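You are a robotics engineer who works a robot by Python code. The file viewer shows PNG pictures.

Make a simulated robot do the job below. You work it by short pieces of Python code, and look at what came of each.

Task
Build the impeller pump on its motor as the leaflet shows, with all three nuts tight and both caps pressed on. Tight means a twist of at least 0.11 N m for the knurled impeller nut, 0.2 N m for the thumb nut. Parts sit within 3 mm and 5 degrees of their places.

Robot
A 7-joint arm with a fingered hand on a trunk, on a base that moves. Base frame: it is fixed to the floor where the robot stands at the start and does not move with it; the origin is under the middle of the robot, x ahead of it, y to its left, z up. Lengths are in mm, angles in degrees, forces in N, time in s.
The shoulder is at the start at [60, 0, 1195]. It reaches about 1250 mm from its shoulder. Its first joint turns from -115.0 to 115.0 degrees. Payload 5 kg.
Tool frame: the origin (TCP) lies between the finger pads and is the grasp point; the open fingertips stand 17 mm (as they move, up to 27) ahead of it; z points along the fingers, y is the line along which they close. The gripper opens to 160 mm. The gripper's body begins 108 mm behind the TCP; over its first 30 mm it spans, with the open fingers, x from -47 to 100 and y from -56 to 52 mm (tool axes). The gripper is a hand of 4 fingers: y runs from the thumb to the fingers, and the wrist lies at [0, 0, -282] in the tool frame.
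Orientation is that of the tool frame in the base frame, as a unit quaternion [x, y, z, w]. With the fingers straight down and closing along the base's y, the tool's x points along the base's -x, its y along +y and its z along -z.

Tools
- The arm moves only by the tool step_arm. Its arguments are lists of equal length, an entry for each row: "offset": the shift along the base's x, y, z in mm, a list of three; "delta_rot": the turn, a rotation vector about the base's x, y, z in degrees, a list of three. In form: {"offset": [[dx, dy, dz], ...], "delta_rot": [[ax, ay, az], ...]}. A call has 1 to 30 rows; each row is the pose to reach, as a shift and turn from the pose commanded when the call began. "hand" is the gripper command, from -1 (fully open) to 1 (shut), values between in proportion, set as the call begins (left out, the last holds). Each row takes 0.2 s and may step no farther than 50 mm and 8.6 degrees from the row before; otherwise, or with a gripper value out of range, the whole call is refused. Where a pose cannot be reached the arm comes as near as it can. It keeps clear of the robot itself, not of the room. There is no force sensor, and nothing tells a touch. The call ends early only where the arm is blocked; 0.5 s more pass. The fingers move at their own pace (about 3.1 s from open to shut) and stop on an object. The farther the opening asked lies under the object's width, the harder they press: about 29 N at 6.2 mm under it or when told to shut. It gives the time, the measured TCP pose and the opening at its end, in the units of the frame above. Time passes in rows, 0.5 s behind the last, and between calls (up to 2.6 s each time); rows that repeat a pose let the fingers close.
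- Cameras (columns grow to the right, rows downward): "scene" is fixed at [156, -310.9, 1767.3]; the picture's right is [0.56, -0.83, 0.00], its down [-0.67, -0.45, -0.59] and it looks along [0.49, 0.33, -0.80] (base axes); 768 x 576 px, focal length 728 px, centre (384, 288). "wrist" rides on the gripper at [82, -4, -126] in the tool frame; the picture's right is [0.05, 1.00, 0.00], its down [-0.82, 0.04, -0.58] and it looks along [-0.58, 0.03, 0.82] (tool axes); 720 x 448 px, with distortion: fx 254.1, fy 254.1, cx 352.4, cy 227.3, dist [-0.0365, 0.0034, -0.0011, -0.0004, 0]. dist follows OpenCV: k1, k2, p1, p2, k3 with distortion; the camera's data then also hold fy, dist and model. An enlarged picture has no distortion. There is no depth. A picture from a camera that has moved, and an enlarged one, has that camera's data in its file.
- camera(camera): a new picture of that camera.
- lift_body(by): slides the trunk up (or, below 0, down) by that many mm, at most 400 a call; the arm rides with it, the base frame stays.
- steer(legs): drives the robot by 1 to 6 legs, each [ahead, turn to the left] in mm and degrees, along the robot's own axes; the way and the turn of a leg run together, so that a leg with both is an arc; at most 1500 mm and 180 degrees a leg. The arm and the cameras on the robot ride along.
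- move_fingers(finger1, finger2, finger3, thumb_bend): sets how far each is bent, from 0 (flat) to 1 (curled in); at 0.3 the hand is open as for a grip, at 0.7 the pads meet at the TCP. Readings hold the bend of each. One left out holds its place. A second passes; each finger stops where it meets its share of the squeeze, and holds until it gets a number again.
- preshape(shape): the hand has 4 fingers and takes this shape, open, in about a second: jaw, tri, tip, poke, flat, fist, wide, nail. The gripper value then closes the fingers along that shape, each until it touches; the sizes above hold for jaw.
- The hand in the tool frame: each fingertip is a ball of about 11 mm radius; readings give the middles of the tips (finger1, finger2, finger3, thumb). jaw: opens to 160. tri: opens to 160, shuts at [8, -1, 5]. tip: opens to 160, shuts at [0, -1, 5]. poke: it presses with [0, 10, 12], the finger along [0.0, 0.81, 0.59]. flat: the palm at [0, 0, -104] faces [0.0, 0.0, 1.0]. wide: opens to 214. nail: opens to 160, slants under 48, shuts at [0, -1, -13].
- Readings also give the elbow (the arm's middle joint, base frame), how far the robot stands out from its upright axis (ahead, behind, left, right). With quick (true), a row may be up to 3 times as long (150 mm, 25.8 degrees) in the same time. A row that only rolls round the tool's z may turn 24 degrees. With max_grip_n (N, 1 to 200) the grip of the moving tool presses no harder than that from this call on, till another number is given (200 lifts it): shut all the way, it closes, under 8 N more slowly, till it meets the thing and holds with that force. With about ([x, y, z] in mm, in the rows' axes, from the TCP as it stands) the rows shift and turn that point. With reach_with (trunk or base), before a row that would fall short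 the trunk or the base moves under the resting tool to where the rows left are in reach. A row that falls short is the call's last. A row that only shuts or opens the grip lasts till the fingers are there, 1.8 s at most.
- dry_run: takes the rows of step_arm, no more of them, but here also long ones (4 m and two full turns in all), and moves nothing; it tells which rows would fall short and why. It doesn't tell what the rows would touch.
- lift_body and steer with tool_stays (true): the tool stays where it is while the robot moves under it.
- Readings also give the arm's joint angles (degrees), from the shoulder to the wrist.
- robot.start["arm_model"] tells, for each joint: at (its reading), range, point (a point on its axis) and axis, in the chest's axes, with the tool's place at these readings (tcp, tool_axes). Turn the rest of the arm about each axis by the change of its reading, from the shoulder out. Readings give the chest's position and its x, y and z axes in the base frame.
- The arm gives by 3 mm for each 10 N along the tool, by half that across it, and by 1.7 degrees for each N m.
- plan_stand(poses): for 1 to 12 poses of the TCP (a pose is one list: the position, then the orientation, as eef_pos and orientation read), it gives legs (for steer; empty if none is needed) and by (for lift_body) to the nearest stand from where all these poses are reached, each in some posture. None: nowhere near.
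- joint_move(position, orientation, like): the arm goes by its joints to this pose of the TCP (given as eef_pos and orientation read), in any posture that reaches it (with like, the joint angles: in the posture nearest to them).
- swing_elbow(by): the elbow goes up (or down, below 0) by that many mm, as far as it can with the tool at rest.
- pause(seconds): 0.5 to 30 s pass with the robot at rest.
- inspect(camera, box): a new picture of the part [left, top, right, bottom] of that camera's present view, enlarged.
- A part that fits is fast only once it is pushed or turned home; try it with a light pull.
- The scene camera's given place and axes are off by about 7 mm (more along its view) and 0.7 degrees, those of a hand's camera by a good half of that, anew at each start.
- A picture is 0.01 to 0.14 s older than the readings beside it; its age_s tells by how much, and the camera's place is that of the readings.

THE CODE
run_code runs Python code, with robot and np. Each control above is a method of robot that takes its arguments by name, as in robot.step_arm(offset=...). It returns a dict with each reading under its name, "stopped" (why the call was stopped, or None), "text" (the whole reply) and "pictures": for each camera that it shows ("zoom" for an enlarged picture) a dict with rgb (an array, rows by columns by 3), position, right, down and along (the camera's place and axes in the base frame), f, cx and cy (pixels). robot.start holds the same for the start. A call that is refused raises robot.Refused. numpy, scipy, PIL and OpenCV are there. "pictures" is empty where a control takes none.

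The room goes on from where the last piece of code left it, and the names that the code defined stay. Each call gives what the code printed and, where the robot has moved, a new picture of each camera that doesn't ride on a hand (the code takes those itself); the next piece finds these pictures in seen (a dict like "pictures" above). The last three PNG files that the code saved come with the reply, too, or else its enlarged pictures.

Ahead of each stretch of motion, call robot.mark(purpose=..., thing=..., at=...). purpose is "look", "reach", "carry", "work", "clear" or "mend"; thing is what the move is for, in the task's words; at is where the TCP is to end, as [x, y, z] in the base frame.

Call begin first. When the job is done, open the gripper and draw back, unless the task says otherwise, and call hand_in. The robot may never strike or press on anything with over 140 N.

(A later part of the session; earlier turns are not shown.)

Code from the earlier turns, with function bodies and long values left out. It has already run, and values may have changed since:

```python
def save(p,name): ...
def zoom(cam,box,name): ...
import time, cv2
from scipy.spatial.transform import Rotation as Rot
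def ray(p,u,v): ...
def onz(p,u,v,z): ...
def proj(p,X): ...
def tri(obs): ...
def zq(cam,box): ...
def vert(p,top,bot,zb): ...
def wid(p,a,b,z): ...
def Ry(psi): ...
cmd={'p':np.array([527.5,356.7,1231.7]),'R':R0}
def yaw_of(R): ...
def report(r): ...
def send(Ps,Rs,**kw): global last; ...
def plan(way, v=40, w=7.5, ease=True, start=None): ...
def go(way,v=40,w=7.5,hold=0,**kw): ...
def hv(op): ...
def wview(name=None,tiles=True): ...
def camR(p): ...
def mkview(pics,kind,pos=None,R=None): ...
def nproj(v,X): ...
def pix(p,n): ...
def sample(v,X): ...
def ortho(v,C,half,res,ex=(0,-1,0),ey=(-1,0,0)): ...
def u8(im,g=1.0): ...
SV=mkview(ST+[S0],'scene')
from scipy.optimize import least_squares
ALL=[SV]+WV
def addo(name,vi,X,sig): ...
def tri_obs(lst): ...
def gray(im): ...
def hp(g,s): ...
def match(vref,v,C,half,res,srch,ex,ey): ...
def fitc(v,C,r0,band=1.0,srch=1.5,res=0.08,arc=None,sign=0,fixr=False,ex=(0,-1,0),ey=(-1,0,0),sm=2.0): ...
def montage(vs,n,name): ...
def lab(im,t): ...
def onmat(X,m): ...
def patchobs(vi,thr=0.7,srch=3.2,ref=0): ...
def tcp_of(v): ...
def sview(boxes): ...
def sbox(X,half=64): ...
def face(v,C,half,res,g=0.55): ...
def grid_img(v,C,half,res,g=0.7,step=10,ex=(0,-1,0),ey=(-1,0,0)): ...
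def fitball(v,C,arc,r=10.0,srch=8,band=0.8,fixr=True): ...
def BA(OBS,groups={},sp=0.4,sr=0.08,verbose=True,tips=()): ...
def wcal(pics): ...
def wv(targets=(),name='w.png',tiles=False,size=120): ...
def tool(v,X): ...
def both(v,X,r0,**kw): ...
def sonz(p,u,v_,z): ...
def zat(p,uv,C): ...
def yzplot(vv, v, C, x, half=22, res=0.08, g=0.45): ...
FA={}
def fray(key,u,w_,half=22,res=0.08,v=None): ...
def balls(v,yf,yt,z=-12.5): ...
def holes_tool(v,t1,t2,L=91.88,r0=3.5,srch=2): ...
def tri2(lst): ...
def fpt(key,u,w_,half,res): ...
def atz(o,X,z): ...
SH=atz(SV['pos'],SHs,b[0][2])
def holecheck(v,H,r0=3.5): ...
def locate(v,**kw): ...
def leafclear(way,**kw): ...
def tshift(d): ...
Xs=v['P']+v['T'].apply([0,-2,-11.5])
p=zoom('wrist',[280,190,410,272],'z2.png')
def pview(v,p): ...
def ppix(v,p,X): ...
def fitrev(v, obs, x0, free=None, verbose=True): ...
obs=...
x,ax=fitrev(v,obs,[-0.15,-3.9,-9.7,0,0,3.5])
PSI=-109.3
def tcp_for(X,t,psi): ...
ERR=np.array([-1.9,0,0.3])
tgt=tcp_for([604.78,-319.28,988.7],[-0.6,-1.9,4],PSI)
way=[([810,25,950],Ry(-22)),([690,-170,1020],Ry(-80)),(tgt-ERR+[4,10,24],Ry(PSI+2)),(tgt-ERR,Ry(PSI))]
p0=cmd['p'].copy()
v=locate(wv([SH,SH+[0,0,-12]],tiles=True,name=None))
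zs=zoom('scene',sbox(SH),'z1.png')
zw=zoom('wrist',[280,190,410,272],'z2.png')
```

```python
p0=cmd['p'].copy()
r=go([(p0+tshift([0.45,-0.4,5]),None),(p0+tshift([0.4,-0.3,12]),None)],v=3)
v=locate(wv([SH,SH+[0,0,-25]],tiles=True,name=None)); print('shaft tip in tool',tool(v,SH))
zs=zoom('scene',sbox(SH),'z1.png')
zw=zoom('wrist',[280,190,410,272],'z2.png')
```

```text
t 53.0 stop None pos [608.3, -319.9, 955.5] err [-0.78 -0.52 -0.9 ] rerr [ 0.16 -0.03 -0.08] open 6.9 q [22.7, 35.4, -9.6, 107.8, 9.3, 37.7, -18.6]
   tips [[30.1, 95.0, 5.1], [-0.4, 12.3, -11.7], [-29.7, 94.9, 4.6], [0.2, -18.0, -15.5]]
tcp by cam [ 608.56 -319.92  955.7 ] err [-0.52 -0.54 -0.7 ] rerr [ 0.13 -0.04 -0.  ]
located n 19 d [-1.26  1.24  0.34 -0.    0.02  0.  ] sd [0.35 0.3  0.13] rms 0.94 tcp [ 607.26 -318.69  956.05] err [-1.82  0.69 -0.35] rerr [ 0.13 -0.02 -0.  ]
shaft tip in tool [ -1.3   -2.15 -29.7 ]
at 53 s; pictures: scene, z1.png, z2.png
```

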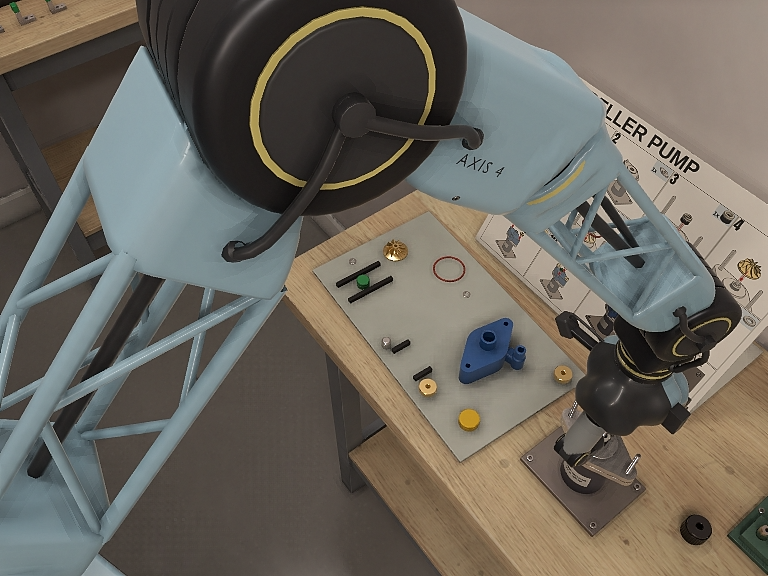

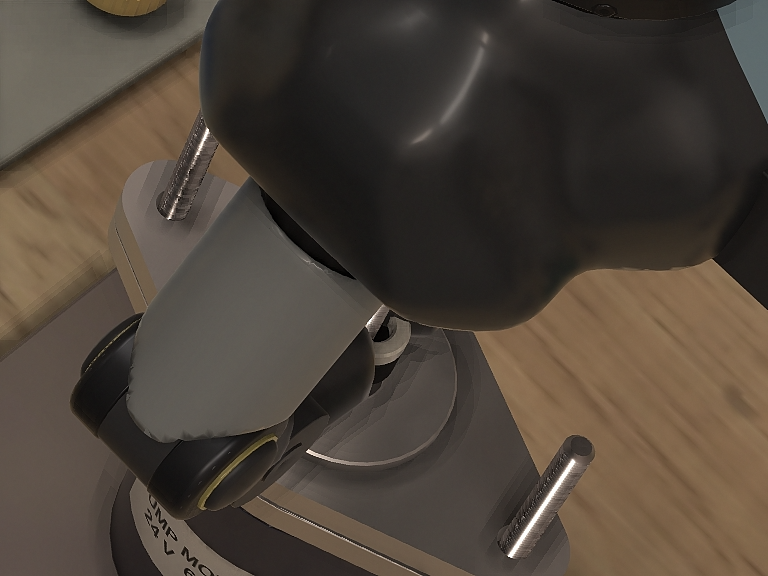

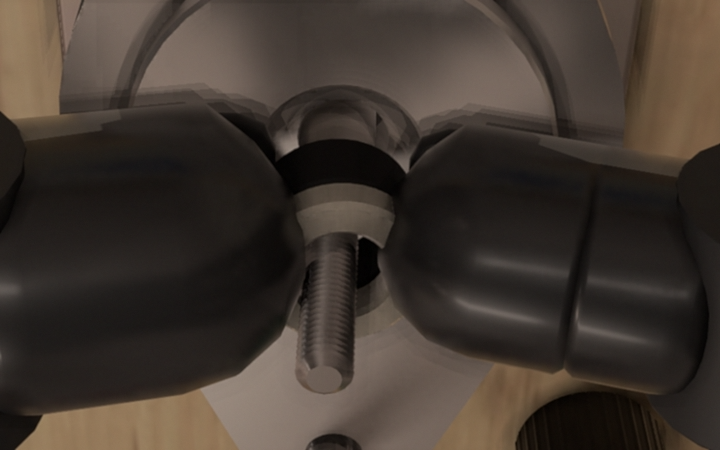

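```python
vs=[]
Cc=np.array([604.78,-319.28,966])
sv=sview([sbox(Cc)])
for vn,vv in (('w',v),('s',sv)):
    im,ex,ey=face(vv,Cc,14,0.04,0.42); FA['k'+vn]=(Cc,ex,ey,vv); vs.append(im)
montage(vs,2,'o.png')
obs=[(v,zw,8,11.5,[(277,163),(300,147),(335,139),(370,146),(398,167)]),
(v,zw,8,'h',[(294,194),(320,184),(345,182),(372,187),(392,198)]),
(v,zw,4.45,0.2,[(357,235),(372,242),(381,255)])]
x,ax=fitrev(v,obs,[-1,-1,-14,0,0,3.0]); print('bottom',x[:3]+11.5*ax, 'shoulder',tool(v,[604.78,-319.28,958.6]))
```

```text
fit [ -2.93  -1.72 -13.38   3.64  -3.97   3.25] sd [1.81 0.13 2.58 1.23 1.82 0.33] rms 0.50 axis [-0.07 -0.06  1.  ]
bottom [-3.73 -2.45 -1.93] shoulder [-1.37 -2.15 -2.55]
at 53 s; pictures: o.png
```

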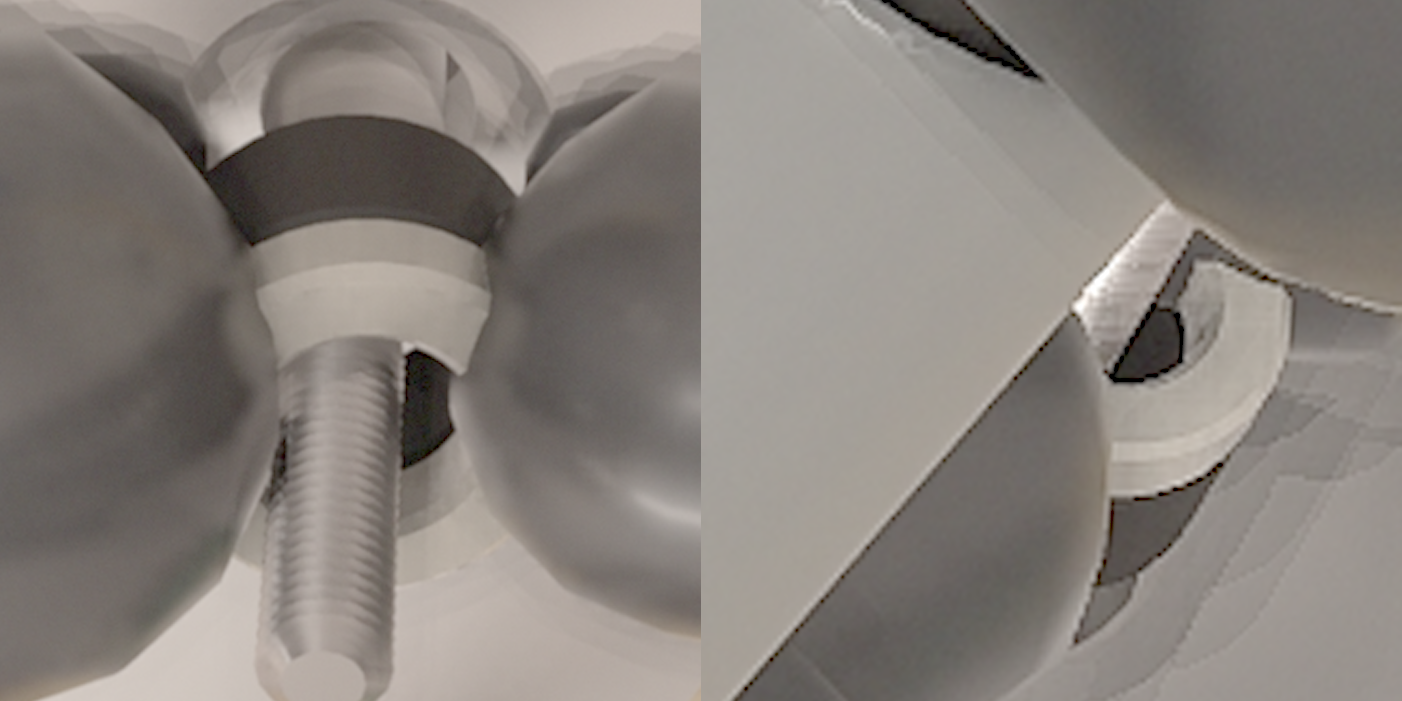

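```python
robot.mark(purpose='mend',thing='shaft seal',at=[607,-317,954])
p0=cmd['p'].copy()
r=go([(p0+tshift([1.7,0,0]),None),(p0+tshift([1.7,0,2.2]),None)],v=1.2)
v=locate(wv([SH,SH+[0,0,-25]],tiles=True,name=None)); print('shaft tip in tool',tool(v,SH))
zs=zoom('scene',sbox(SH),'z1.png')
zw=zoom('wrist',[280,190,410,272],'z2.png')
```

```text
t 54.4 stop None pos [609.1, -316.8, 952.3] err [-0.54  0.98 -1.9 ] rerr [ 0.16 -0.03 -0.08] open 6.9 q [22.6, 35.6, -9.6, 107.8, 9.3, 37.4, -18.6]
   tips [[30.1, 95.0, 5.1], [-0.4, 12.3, -11.7], [-29.7, 94.9, 4.6], [0.2, -18.0, -15.5]]
tcp by cam [ 608.4  -318.56  953.56] err [-1.24 -0.78 -0.64] rerr [ 0.07 -0.1   0.  ]
located n 18 d [-0.94  0.85 -0.14  0.04  0.07 -0.01] sd [0.35 0.3  0.12] rms 0.82 tcp [ 607.31 -317.63  953.4 ] err [-2.33  0.15 -0.8 ] rerr [ 0.11 -0.04 -0.  ]
shaft tip in tool [ -2.33  -1.84 -32.35]
at 54 s; pictures: scene, z1.png, z2.png
```

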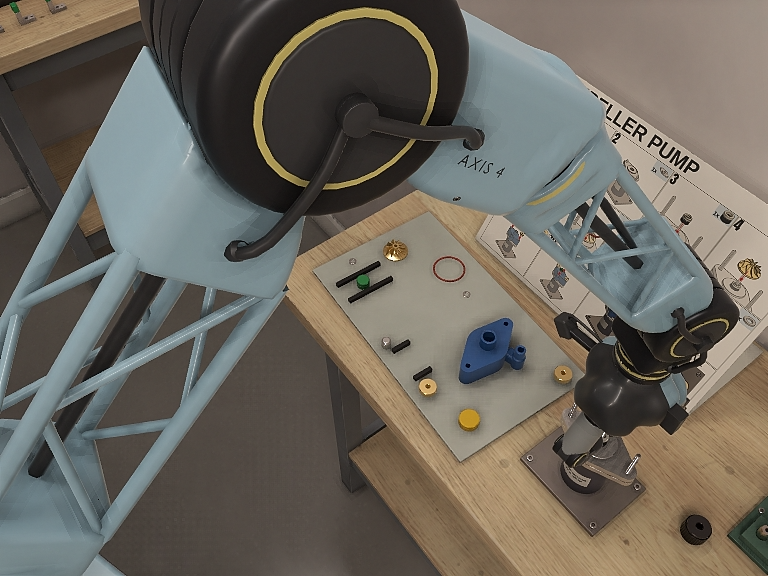

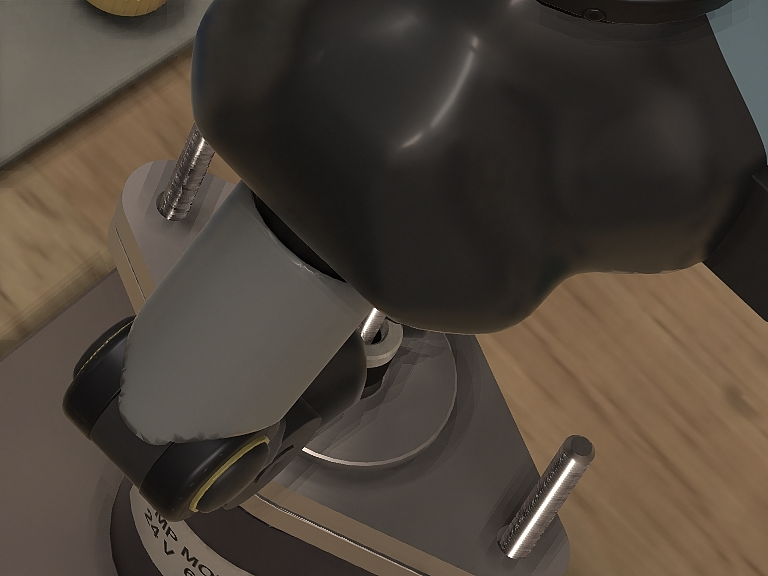

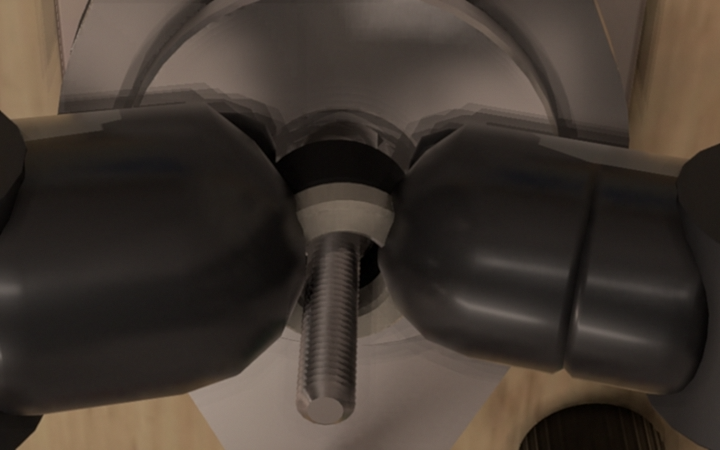

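```python
robot.mark(purpose='carry',thing='shaft seal',at=[607,-317,954])
r=go([(cmd['p']+[0,0,0.8],None)],hand=hv(22),hold=1)
v=locate(wv([SH,SH+[0,0,-25]],tiles=True,name=None)); print('shaft tip in tool',tool(v,SH))
zs=zoom('scene',sbox(SH),'z1.png')
zw=zoom('wrist',[280,190,410,272],'z2.png')
```

```text
t 56.1 stop None pos [609.4, -316.8, 955.1] err [-0.24  0.98  0.1 ] rerr [ 0.16 -0.03 -0.08] open 22.4 q [22.6, 35.5, -9.6, 107.8, 9.3, 37.5, -18.5]
   tips [[30.0, 123.1, -13.0], [-0.1, 21.4, -11.6], [-29.7, 123.6, -14.7], [0.0, -23.9, -14.7]]
tcp by cam [ 609.61 -317.75  953.8 ] err [-0.04  0.02 -1.2 ] rerr [ 0.13 -0.06  0.07]
located n 19 d [-1.7   0.01  0.52 -0.    0.07 -0.07] sd [0.34 0.29 0.13] rms 0.90 tcp [ 607.66 -317.72  954.35] err [-1.98  0.06 -0.65] rerr [0.13 0.01 0.  ]
shaft tip in tool [ -2.35  -2.22 -31.4 ]
at 56 s; pictures: scene, z1.png, z2.png
```

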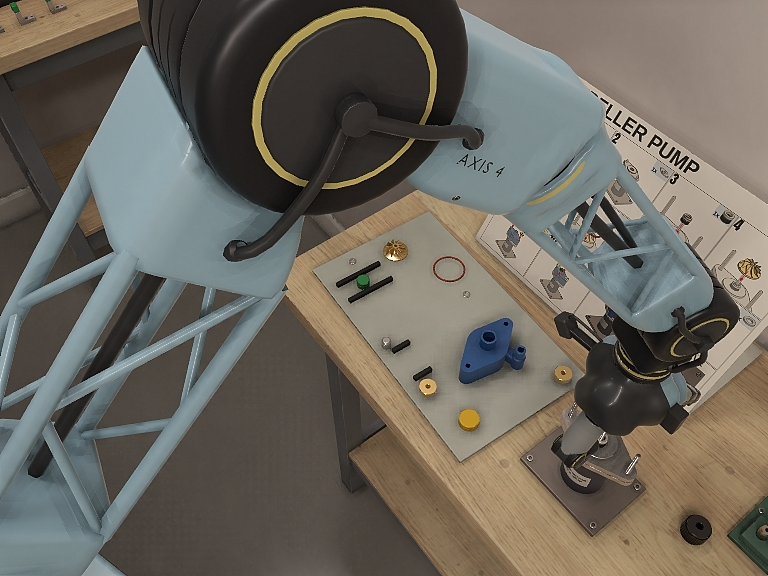

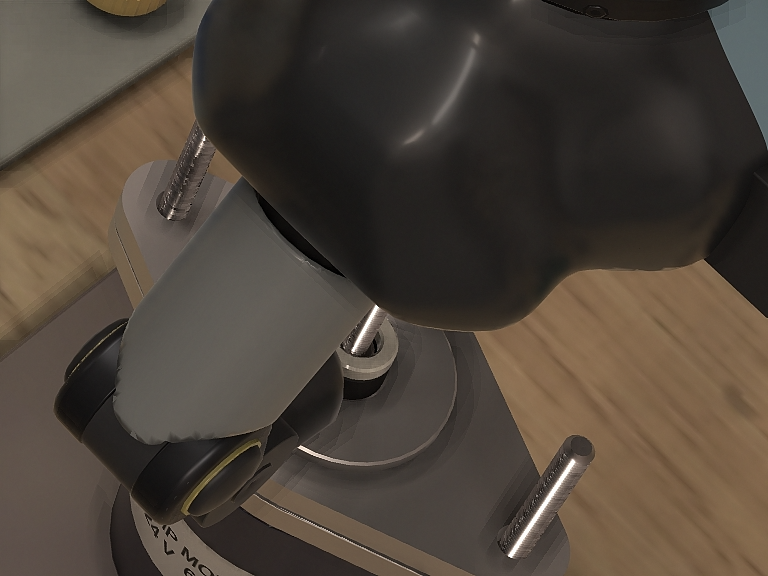

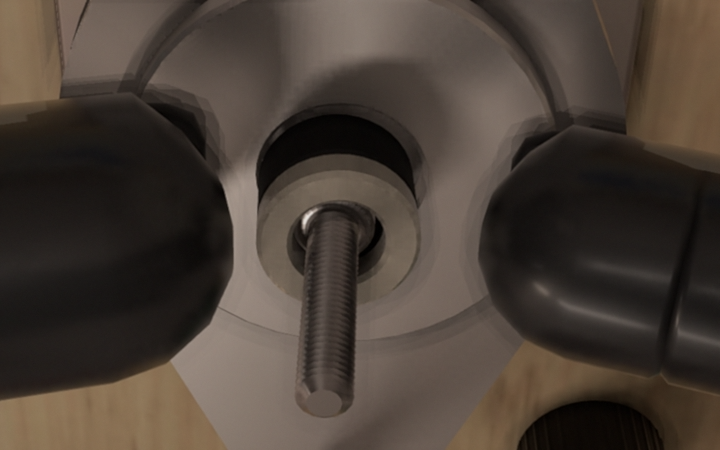

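```python
sv=sview([sbox(Cc)])
res_=[]
for z in np.arange(958,965.1,1.0):
    C=np.array([604.9,-319.2,z]); a=fitc(v,C,7.6,band=.3,srch=1.0); b=fitc(sv,C,7.6,band=.3,srch=1.0); print(z,a['X'][:2],b['X'][:2],'%.2f %.2f %.2f %.2f'%(a['r'],b['r'],a['s'],b['s']))
ims=[]
for z in (960.,962.):
    for vv in (v,sv):
        im=grid_img(vv,np.array([604.8,-319.3,z]),14,0.07,0.5,step=5); cv2.circle(im,(200,200),int(7.8/.07),(0,255,0),1); cv2.circle(im,(200,200),int(4.4/.07),(0,255,0),1); ims.append(im)
# recess floor from the first pictures of the plate
f=[fitc(ALL[i],np.array([699.2,-0.3,863.5]),4.6,band=.3,srch=2,sign=1) for i in (0,3,4)]
print('recess floor',tri2([(ALL[i]['pos'],x['X']) for i,x in zip((0,3,4),f)]),[x['r'] for x in f])
montage(ims,2,'o.png')
```

```text
958.0 [ 604.77 -320.28] [ 606.57 -319.69] 7.59 7.28 0.31 0.23
959.0 [ 604.85 -319.97] [ 605.91 -319.86] 7.83 7.08 0.33 0.24
960.0 [ 605.09 -319.31] [ 605.87 -319.27] 7.76 7.79 0.33 0.24
961.0 [ 605.35 -318.64] [ 605.05 -319.54] 7.69 7.43 0.33 0.24
962.0 [ 605.57 -318.27] [ 604.5  -319.52] 7.86 7.45 0.32 0.24
963.0 [ 605.05 -319.55] [ 603.92 -319.54] 8.04 7.42 0.23 0.24
964.0 [ 605.3  -318.86] [ 603.36 -319.49] 7.97 7.43 0.23 0.24
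965.0 [ 605.56 -318.18] [ 604.51 -319.67] 7.89 7.22 0.23 0.20
recess floor (array([699.23,  -0.34, 865.21]), [0.02, 0.07, 0.07]) [np.float64(4.740931388705397), np.float64(4.62376326724889), np.float64(4.72250016791338)]
at 56 s; pictures: o.png
```

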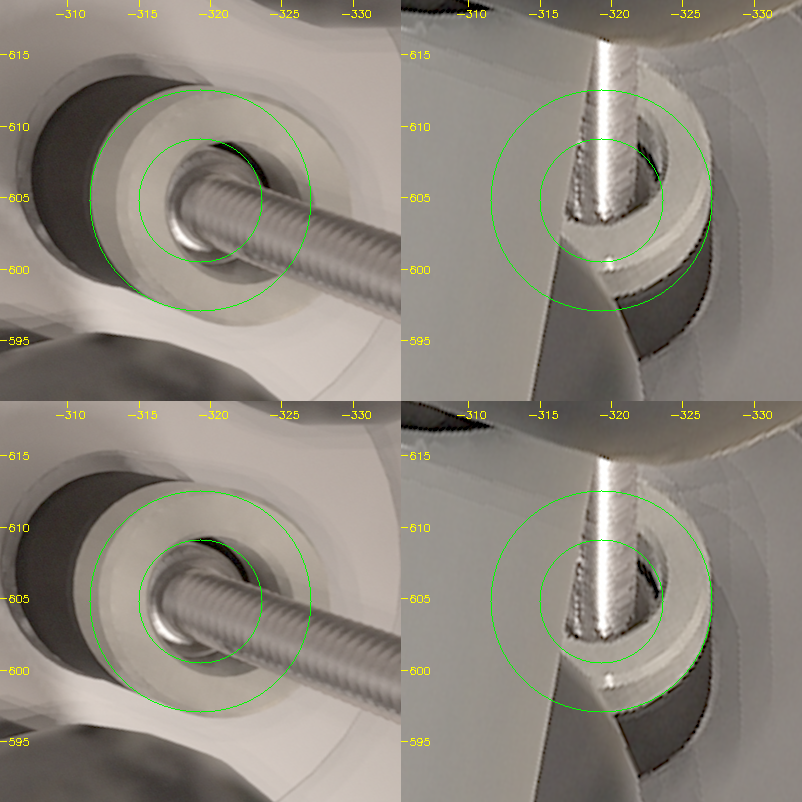

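```python
robot.mark(purpose='work',thing='shaft seal',at=[607,-319.5,953])
r=go([(cmd['p']+tshift([-1.7,0,-1.6]),None)],hand=hv(17))
r=go([(cmd['p'],None)],hand=hv(5.5),max_grip_n=6,hold=1)
v=locate(wv([SH,SH+[0,0,-25]],tiles=True,name=None)); print('recess in tool',tool(v,[605.17,-319.16,952.3]))
zs=zoom('scene',sbox(SH),'z1.png')
zw=zoom('wrist',[280,190,410,272],'z2.png')
```

```text
t 56.9 stop None pos [610.0, -318.4, 956.8] err [0.92 0.98 0.2 ] rerr [ 0.16 -0.03 -0.08] open 19.8 q [22.7, 35.4, -9.6, 107.7, 9.3, 37.7, -18.6]
   tips [[30.5, 123.6, -13.8], [-0.2, 17.9, -12.9], [-30.1, 123.0, -13.0], [0.2, -22.6, -13.7]]
t 58.2 stop None pos [609.8, -318.3, 957.3] err [0.72 1.08 0.7 ] rerr [ 0.07 -0.09 -0.08] open 8.6 q [22.7, 35.4, -9.6, 107.7, 9.3, 37.7, -18.6]
   tips [[30.3, 109.1, -3.1], [0.1, 13.7, -12.9], [-29.4, 110.1, -3.3], [-0.6, -17.9, -14.6]]
tcp by cam [ 607.42 -320.23  957.14] err [-1.66 -0.85  0.54] rerr [ 0.16 -0.1  -0.05]
located n 20 d [-0.2   1.17 -0.53 -0.01  0.05  0.05] sd [0.35 0.29 0.12] rms 0.83 tcp [ 607.18 -319.11  956.64] err [-1.9   0.27  0.04] rerr [ 0.15 -0.05 -0.01]
recess in tool [-0.73 -1.88  4.34]
at 58 s; pictures: scene, z1.png, z2.png
```

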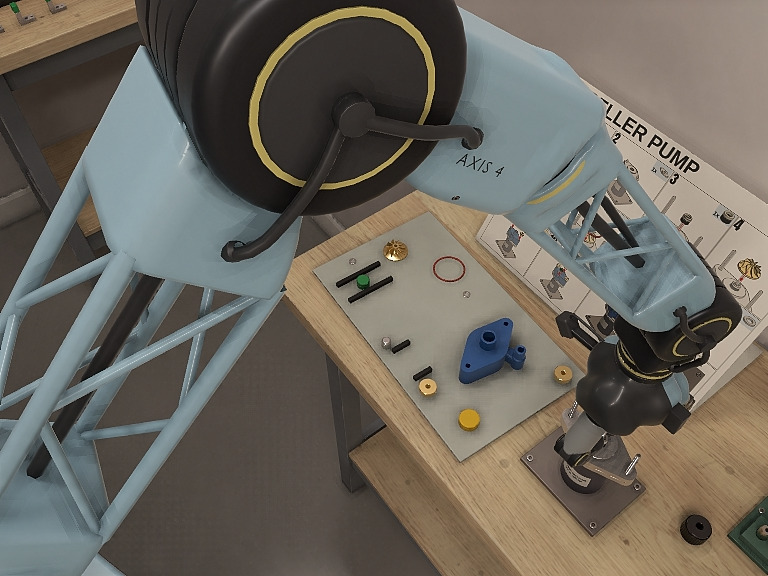

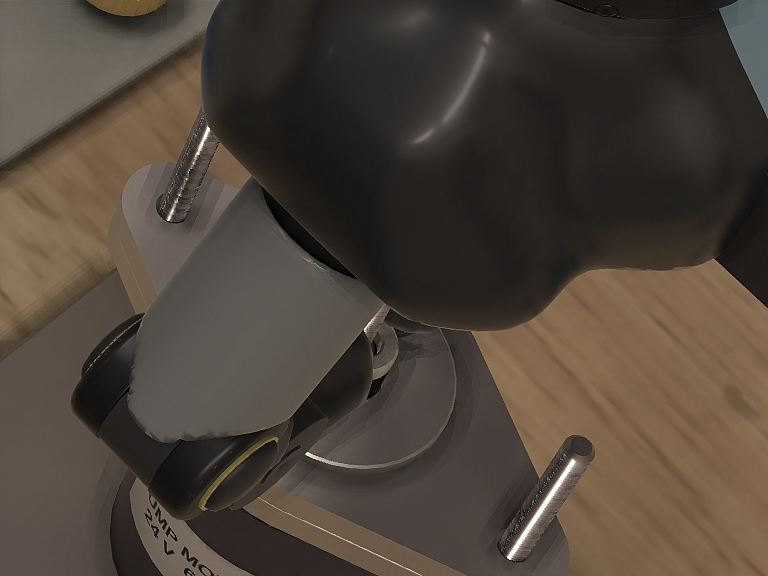

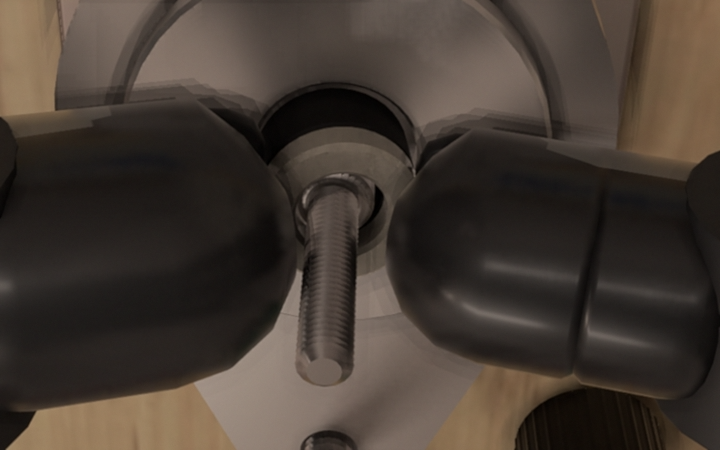

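```python
r=go([(cmd['p']+[0,0,-4.6],None)],v=2)
v=locate(wv([SH,SH+[0,0,-25]],tiles=True,name=None)); print('recess in tool',tool(v,[605.17,-319.16,952.3]))
def zscan(v,C,r0,zs_,**kw):
    ims=[]
    sv=sview([sbox(C)])
    for z in zs_:
        for vv in (v,sv):
            im=grid_img(vv,np.array([C[0],C[1],z]),14,0.07,0.5,step=5)
            for rr in r0: cv2.circle(im,(200,200),int(rr/.07),(0,255,0),1)
            ims.append(lab(im,'z%.1f'%z))
    montage(ims,2,'o.png')
zscan(v,np.array([604.8,-319.3,960]),(7.8,4.4),(960.6,962.6))
zw=zoom('wrist',[280,190,410,272],'z2.png')
```

```text
t 59.5 stop None pos [607.8, -318.6, 954.8] err [-1.28  0.78  2.8 ] rerr [ 0.07 -0.09 -0.08] open 8.3 q [22.8, 35.6, -9.5, 107.8, 9.3, 37.4, -18.7]
   tips [[29.7, 95.2, 3.9], [0.4, 11.5, -13.0], [-30.2, 95.2, 3.5], [-0.6, -17.9, -14.6]]
tcp by cam [ 608.19 -320.09  955.26] err [-0.89 -0.71  3.26] rerr [ 0.08 -0.09 -0.13]
located n 18 d [-1.09  1.   -1.24  0.01  0.01  0.1 ] sd [0.35 0.3  0.12] rms 0.78 tcp [ 607.23 -319.11  954.01] err [-1.86  0.27  2.01] rerr [ 0.09 -0.08 -0.03]
recess in tool [-0.73 -1.93  1.71]
at 60 s; pictures: scene, o.png, z2.png
```

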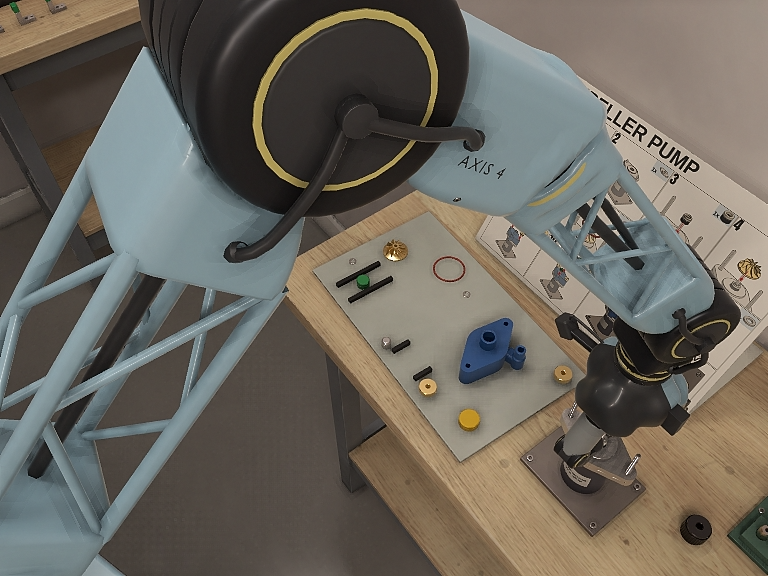

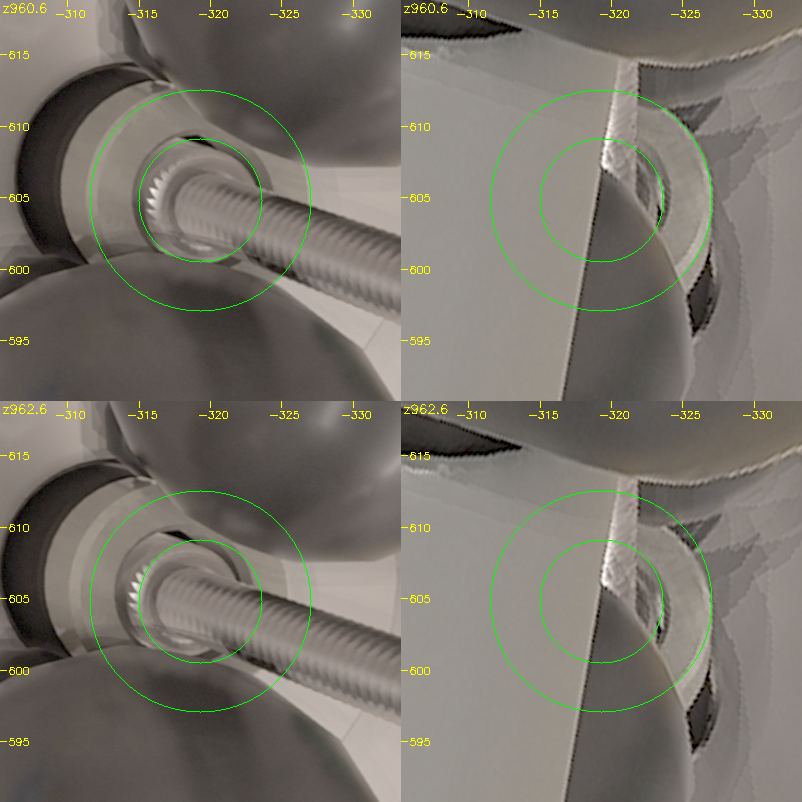

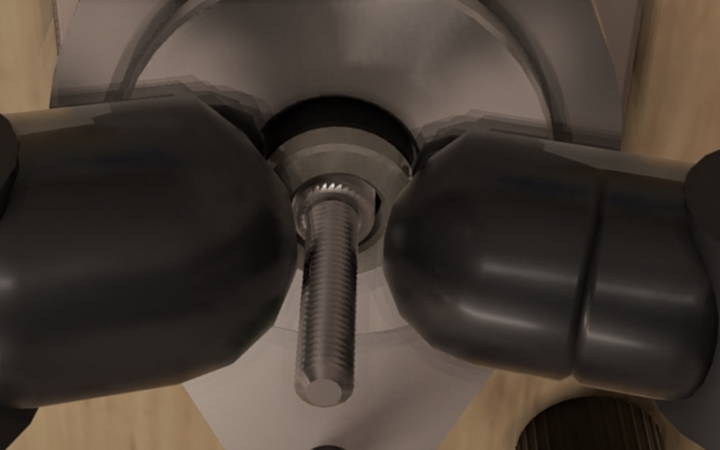

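```python
robot.mark(purpose='clear',thing='shaft seal',at=[609,-319,1015])
r=go([(cmd['p']+[0,0,2.5],None)],hand=hv(26),hold=1)
r=go([(cmd['p']+[0,0,60],None)],v=25,hand=hv(38))
v=locate(wv([SH,SH+[0,0,-25]],tiles=True,name=None))
Y,g,a,b=both(v,np.array([604.8,-319.3,960.5]),7.6,band=.3,srch=1.2); print('seal top',Y,g,a['r'],b['r'])
zs=zoom('scene',sbox(SH+[0,0,-20]),'z1.png')
IM=np.array([783.5,87,873.5])
f=[fitc(ALL[i],IM,2.75,band=.3,srch=4,sign=1) for i in (0,2,4)]
IM,e=tri2([(ALL[i]['pos'],x['X']) for i,x in zip((0,2,4),f)]); print('impeller hole',IM,e,[x['r'] for x in f])
ims=[]
for vv in (SV,ALL[4]):
    im=grid_img(vv,np.array([IM[0],IM[1],859.5]),28,0.08,0.5,step=5); cv2.circle(im,(350,350),250,(0,255,0),1); ims.append(im)
montage(ims,2,'o.png')
```

```text
t 60.4 stop None pos [607.9, -318.6, 954.7] err [-1.18  0.78  0.2 ] rerr [ 0.16 -0.03 -0.08] open 13.7 q [22.8, 35.6, -9.5, 107.8, 9.3, 37.5, -18.7]
   tips [[29.7, 95.2, 3.9], [-0.1, 16.5, -14.2], [-29.9, 97.2, 4.6], [0.0, -21.6, -14.3]]
t 61.9 stop None pos [609.9, -318.4, 1014.8] err [0.82 0.98 0.3 ] rerr [ 0.07 -0.09 -0.08] open 37.2 q [22.0, 30.7, -10.5, 106.6, 8.0, 43.4, -17.6]
   tips [[29.9, 124.5, -15.7], [0.2, 30.2, -12.5], [-30.0, 124.5, -15.1], [-0.8, -31.1, -14.0]]
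tcp by cam [ 608.52 -320.47 1015.62] err [-0.57 -1.09  1.12] rerr [ 0.1  -0.11 -0.07]
located n 28 d [-0.74  1.11 -0.55  0.01  0.1   0.06] sd [0.39 0.27 0.13] rms 0.73 tcp [ 607.64 -319.37 1015.1 ] err [-1.44  0.01  0.6 ] rerr [ 0.1  -0.01 -0.01]
seal top [ 605.27 -319.    959.  ] 1.0177498197295383 7.704157840716204 7.724700233449891
impeller hole [784.82  89.13 873.08] [0.04, 0.03, 0.04] [np.float64(2.722654960152532), np.float64(2.375970576804021), np.float64(2.7234992824483735)]
at 62 s; pictures: scene, z1.png, o.png
```

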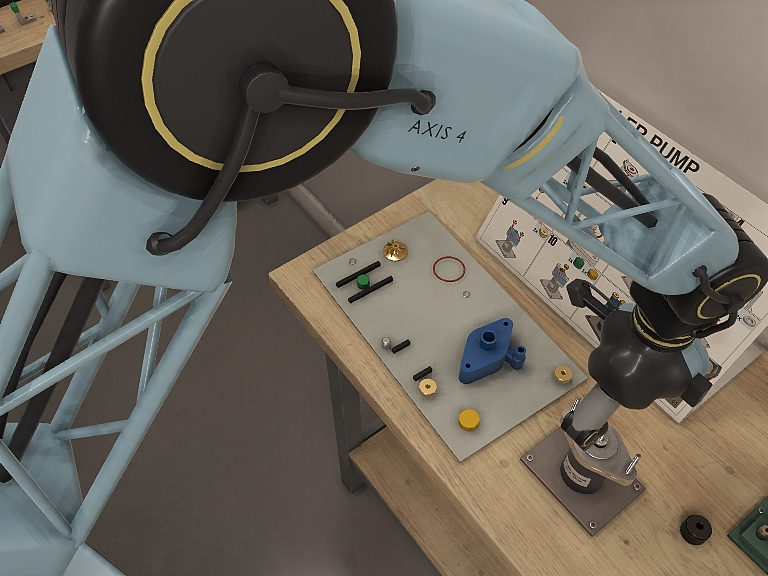

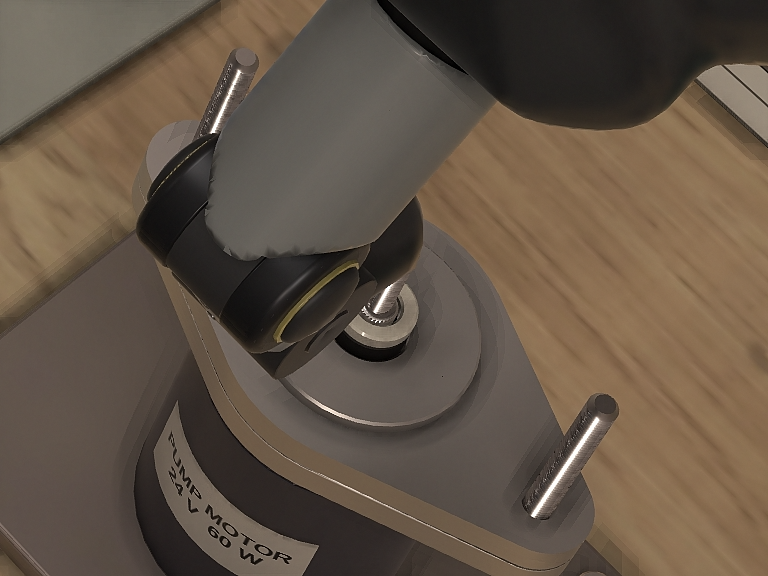

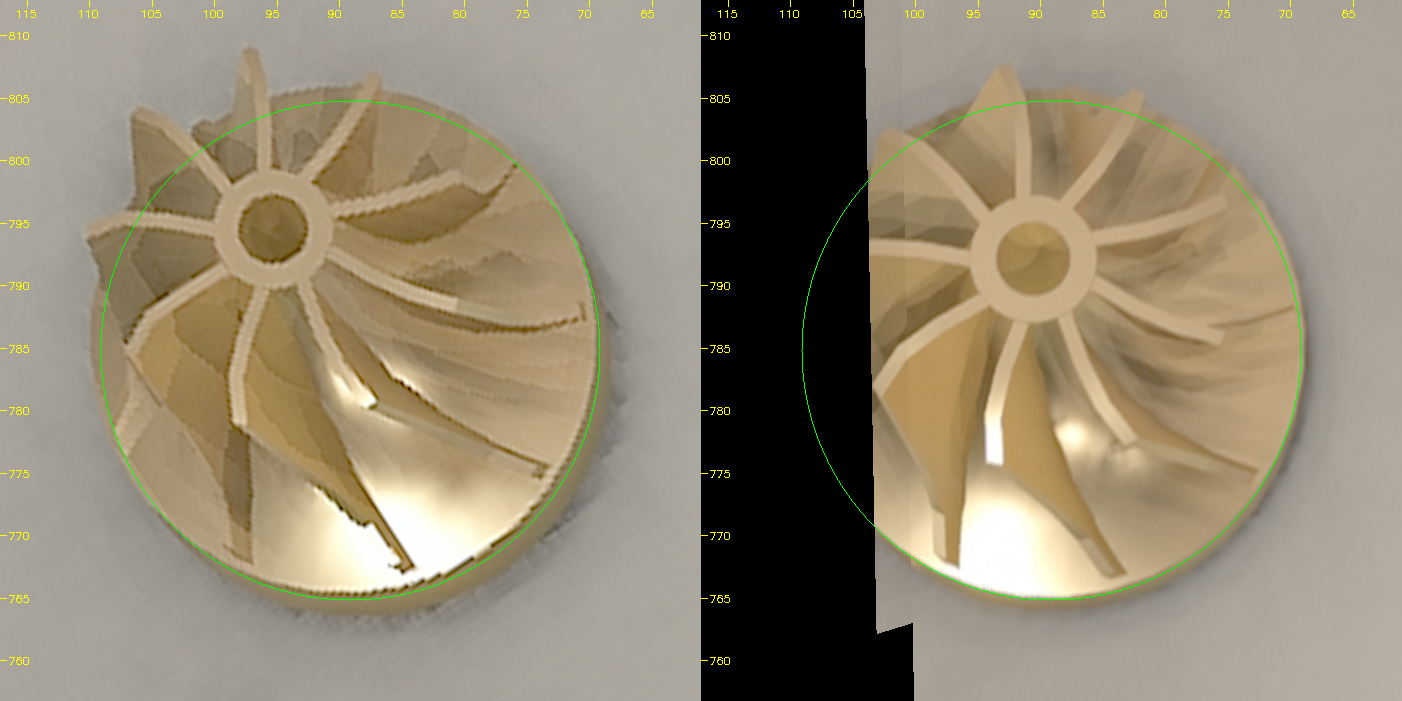

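```python
way=[([680,-170,1015],Ry(-78)),([765,50,945],Ry(-28)),([785.6,89.4,890],Ry(-19)),([785.6,89.4,864],None)]
print(leafclear(way))
robot.mark(purpose='reach',thing='impeller',at=[785,89,857.5])
Ps,Rs=plan(way[:3],42,8); P2,R2=plan(way[3:],9,8,ease=False,start=(Ps[-1],Rs[-1]))
r=send(Ps+P2,Rs+R2,hand=hv(41))
v=locate(wv([IM],tiles=True))
f=fitc(v,IM,2.75,band=.3,sign=1); print(f['X'],f['r'],tool(v,f['X']))
zs=zoom('scene',sbox(IM),'z1.png')
zw=zoom('wrist',[250,160,450,285],'z2.png')
```

```text
62.6
t 65.8 stop None pos [784.1, 90.0, 863.2] err [-1.5  0.6 -0.8] rerr [ 0.11 -0.02 -0.  ] open 39.6 q [0.8, 50.7, 11.5, 91.8, -14.2, 38.8, -53.4]
   tips [[29.9, 124.5, -15.7], [0.3, 31.0, -12.5], [-30.1, 123.5, -15.3], [0.3, -32.6, -15.2]]
tcp by cam [783.8   89.01 863.67] err [-1.8  -0.39 -0.33] rerr [ 0.11 -0.16  0.06]
located n 11 d [-0.29  0.13  0.21 -0.04 -0.01 -0.  ] sd [0.17 0.24 0.22] rms 1.32 tcp [783.53  89.05 863.91] err [-2.07 -0.35 -0.09] rerr [ 0.07 -0.16  0.06]
[784.8   89.34 873.08] 2.7554944346917973 [-1.13  0.71 -9.16]
at 66 s; pictures: scene, w.png, z1.png, z2.png
```

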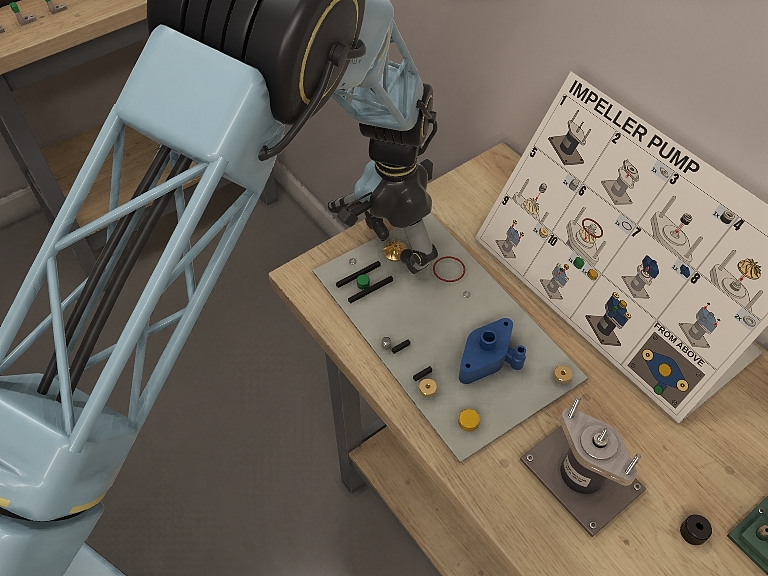

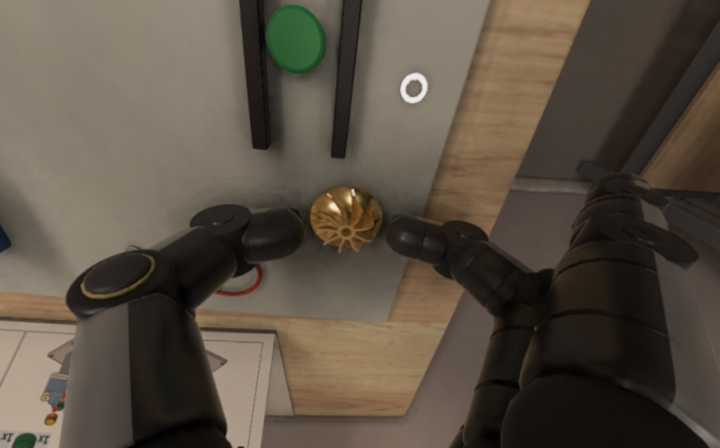

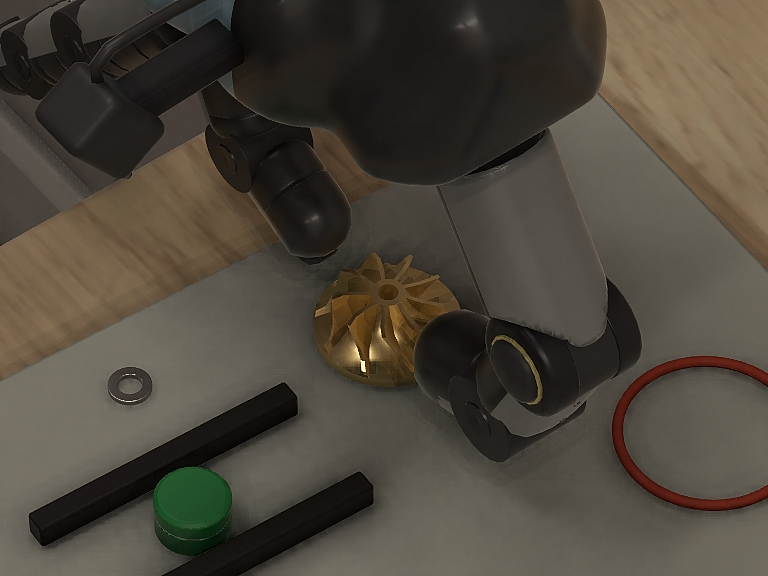

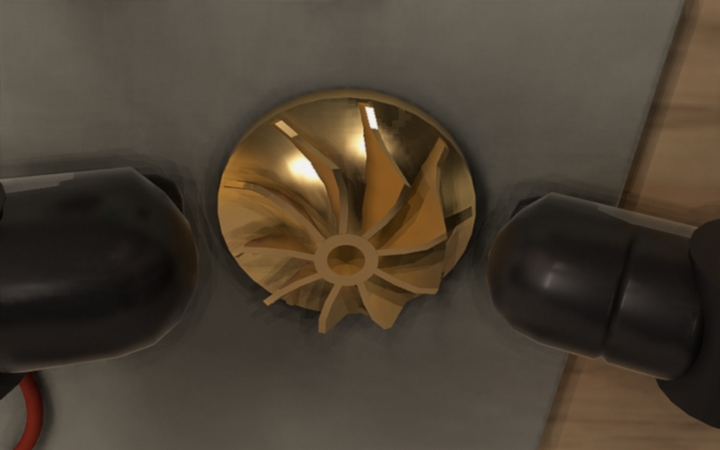

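```python
r=go([(cmd['p']+tshift([-0.9,0.8,7.0]),None)],v=4)
v=locate(wv([IM],tiles=True,name=None))
f=fitc(v,IM,2.75,band=.3,sign=1); print(f['X'],f['r'],tool(v,f['X'])); balls(v,30,-32.5)
zw=zoom('wrist',[250,160,450,285],'z2.png')
```

```text
t 66.6 stop None pos [785.9, 89.9, 856.8] err [-0.81  0.04 -0.2 ] rerr [ 0.  0. -0.] open 39.6 q [0.7, 51.4, 11.4, 91.5, -14.3, 38.4, -53.3]
   tips [[29.9, 124.5, -15.7], [0.3, 31.0, -12.5], [-30.1, 123.5, -15.3], [0.3, -32.6, -15.2]]
tcp by cam [785.86  90.56 856.24] err [-0.85  0.69 -0.76] rerr [ 0.17 -0.15  0.  ]
located n 11 d [-0.87 -0.57  0.5  -0.09 -0.02  0.04] sd [0.16 0.22 0.21] rms 1.28 tcp [785.05  89.84 856.8 ] err [-1.66 -0.02 -0.2 ] rerr [ 0.08 -0.17  0.04]
[784.79  89.4  873.08] 2.753624057162575 [  0.07  -0.47 -16.28]
balls [array([  0.36,  30.75, -12.46]), array([ -0.05, -30.57, -11.95])]
at 67 s; pictures: scene, z2.png
```

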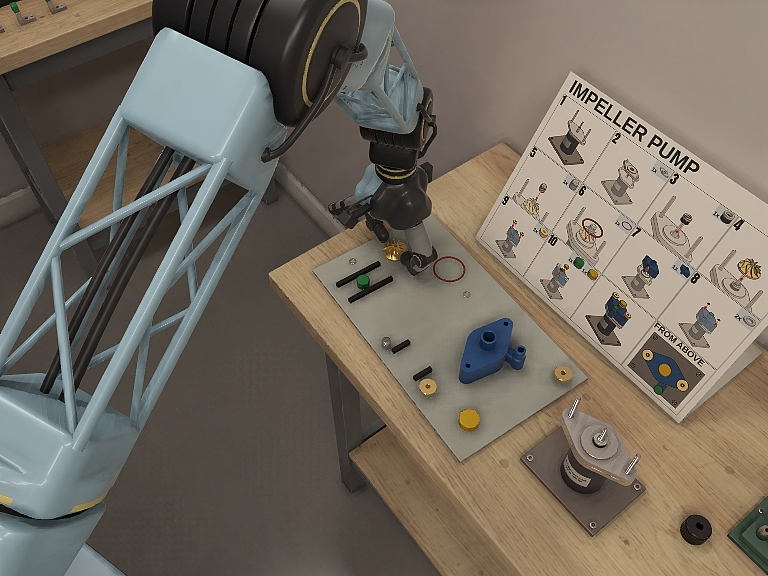

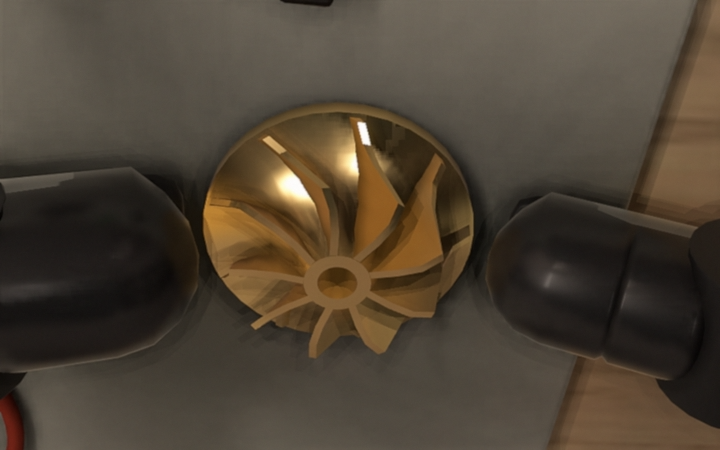

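```python
r=go([(cmd['p']+[0,0,-0.4],None)],hand=1,max_grip_n=12,hold=2)
v=wv([IM],name=None); f=fitc(v,IM,2.75,band=.3,sign=1); print(f['X'],f['r'],tool(v,f['X']))
zw=zoom('wrist',[250,160,450,285],'z1.png')
robot.mark(purpose='carry',thing='impeller',at=[605,-319,961])
r=go([(cmd['p']+[0,0,24],None)],v=8)
v=locate(wv([IM+[0,0,24]],tiles=True,name=None))
Y,g,a,b=both(v,v['P']+v['T'].apply([0,-.5,-16.3]),2.75,band=.2,sign=1,srch=2); print(tool(v,Y),g,a['r'],b['r'],tool(v,a['X']))
zw=zoom('wrist',[250,160,450,285],'z2.png')
zs=zoom('scene',sbox(Y),'z3.png')
```

```text
t 68.3 stop None pos [786.1, 89.7, 856.9] err [-0.61 -0.16  0.3 ] rerr [ 0.09 -0.13 -0.  ] open 32.0 q [0.7, 51.4, 11.3, 91.4, -14.3, 38.4, -53.3]
   tips [[29.6, 103.4, 0.4], [0.3, 26.2, -12.3], [-29.8, 101.8, 2.3], [0.0, -29.2, -14.1]]
tcp by cam [786.01  90.38 856.38] err [-0.7   0.52 -0.22] rerr [ 0.14 -0.17 -0.  ]
[785.01  90.44 873.08] 2.736063392166085 [  0.92  -0.21 -16.7 ]
t 69.7 stop None pos [785.5, 90.4, 880.0] err [-1.21  0.54 -0.6 ] rerr [ 0.09 -0.13 -0.  ] open 31.3 q [1.0, 49.5, 11.8, 91.7, -14.0, 40.1, -53.6]
   tips [[30.1, 95.4, 3.6], [0.3, 26.2, -12.3], [-29.8, 94.9, 4.6], [0.0, -29.2, -14.1]]
tcp by cam [786.    89.54 880.53] err [-0.71 -0.32 -0.07] rerr [ 0.16 -0.21  0.01]
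located n 11 d [-1.02  0.32  0.27 -0.05 -0.08  0.07] sd [0.18 0.24 0.23] rms 1.34 tcp [785.17  89.85 880.92] err [-1.54 -0.01  0.32] rerr [ 0.11 -0.29  0.08]
[  0.18  -0.46 -15.41] 0.005252170196634945 2.744636831947904 2.7554486200845982 [  0.85  -0.46 -16.3 ]
at 70 s; pictures: scene, z1.png, z2.png, z3.png
```

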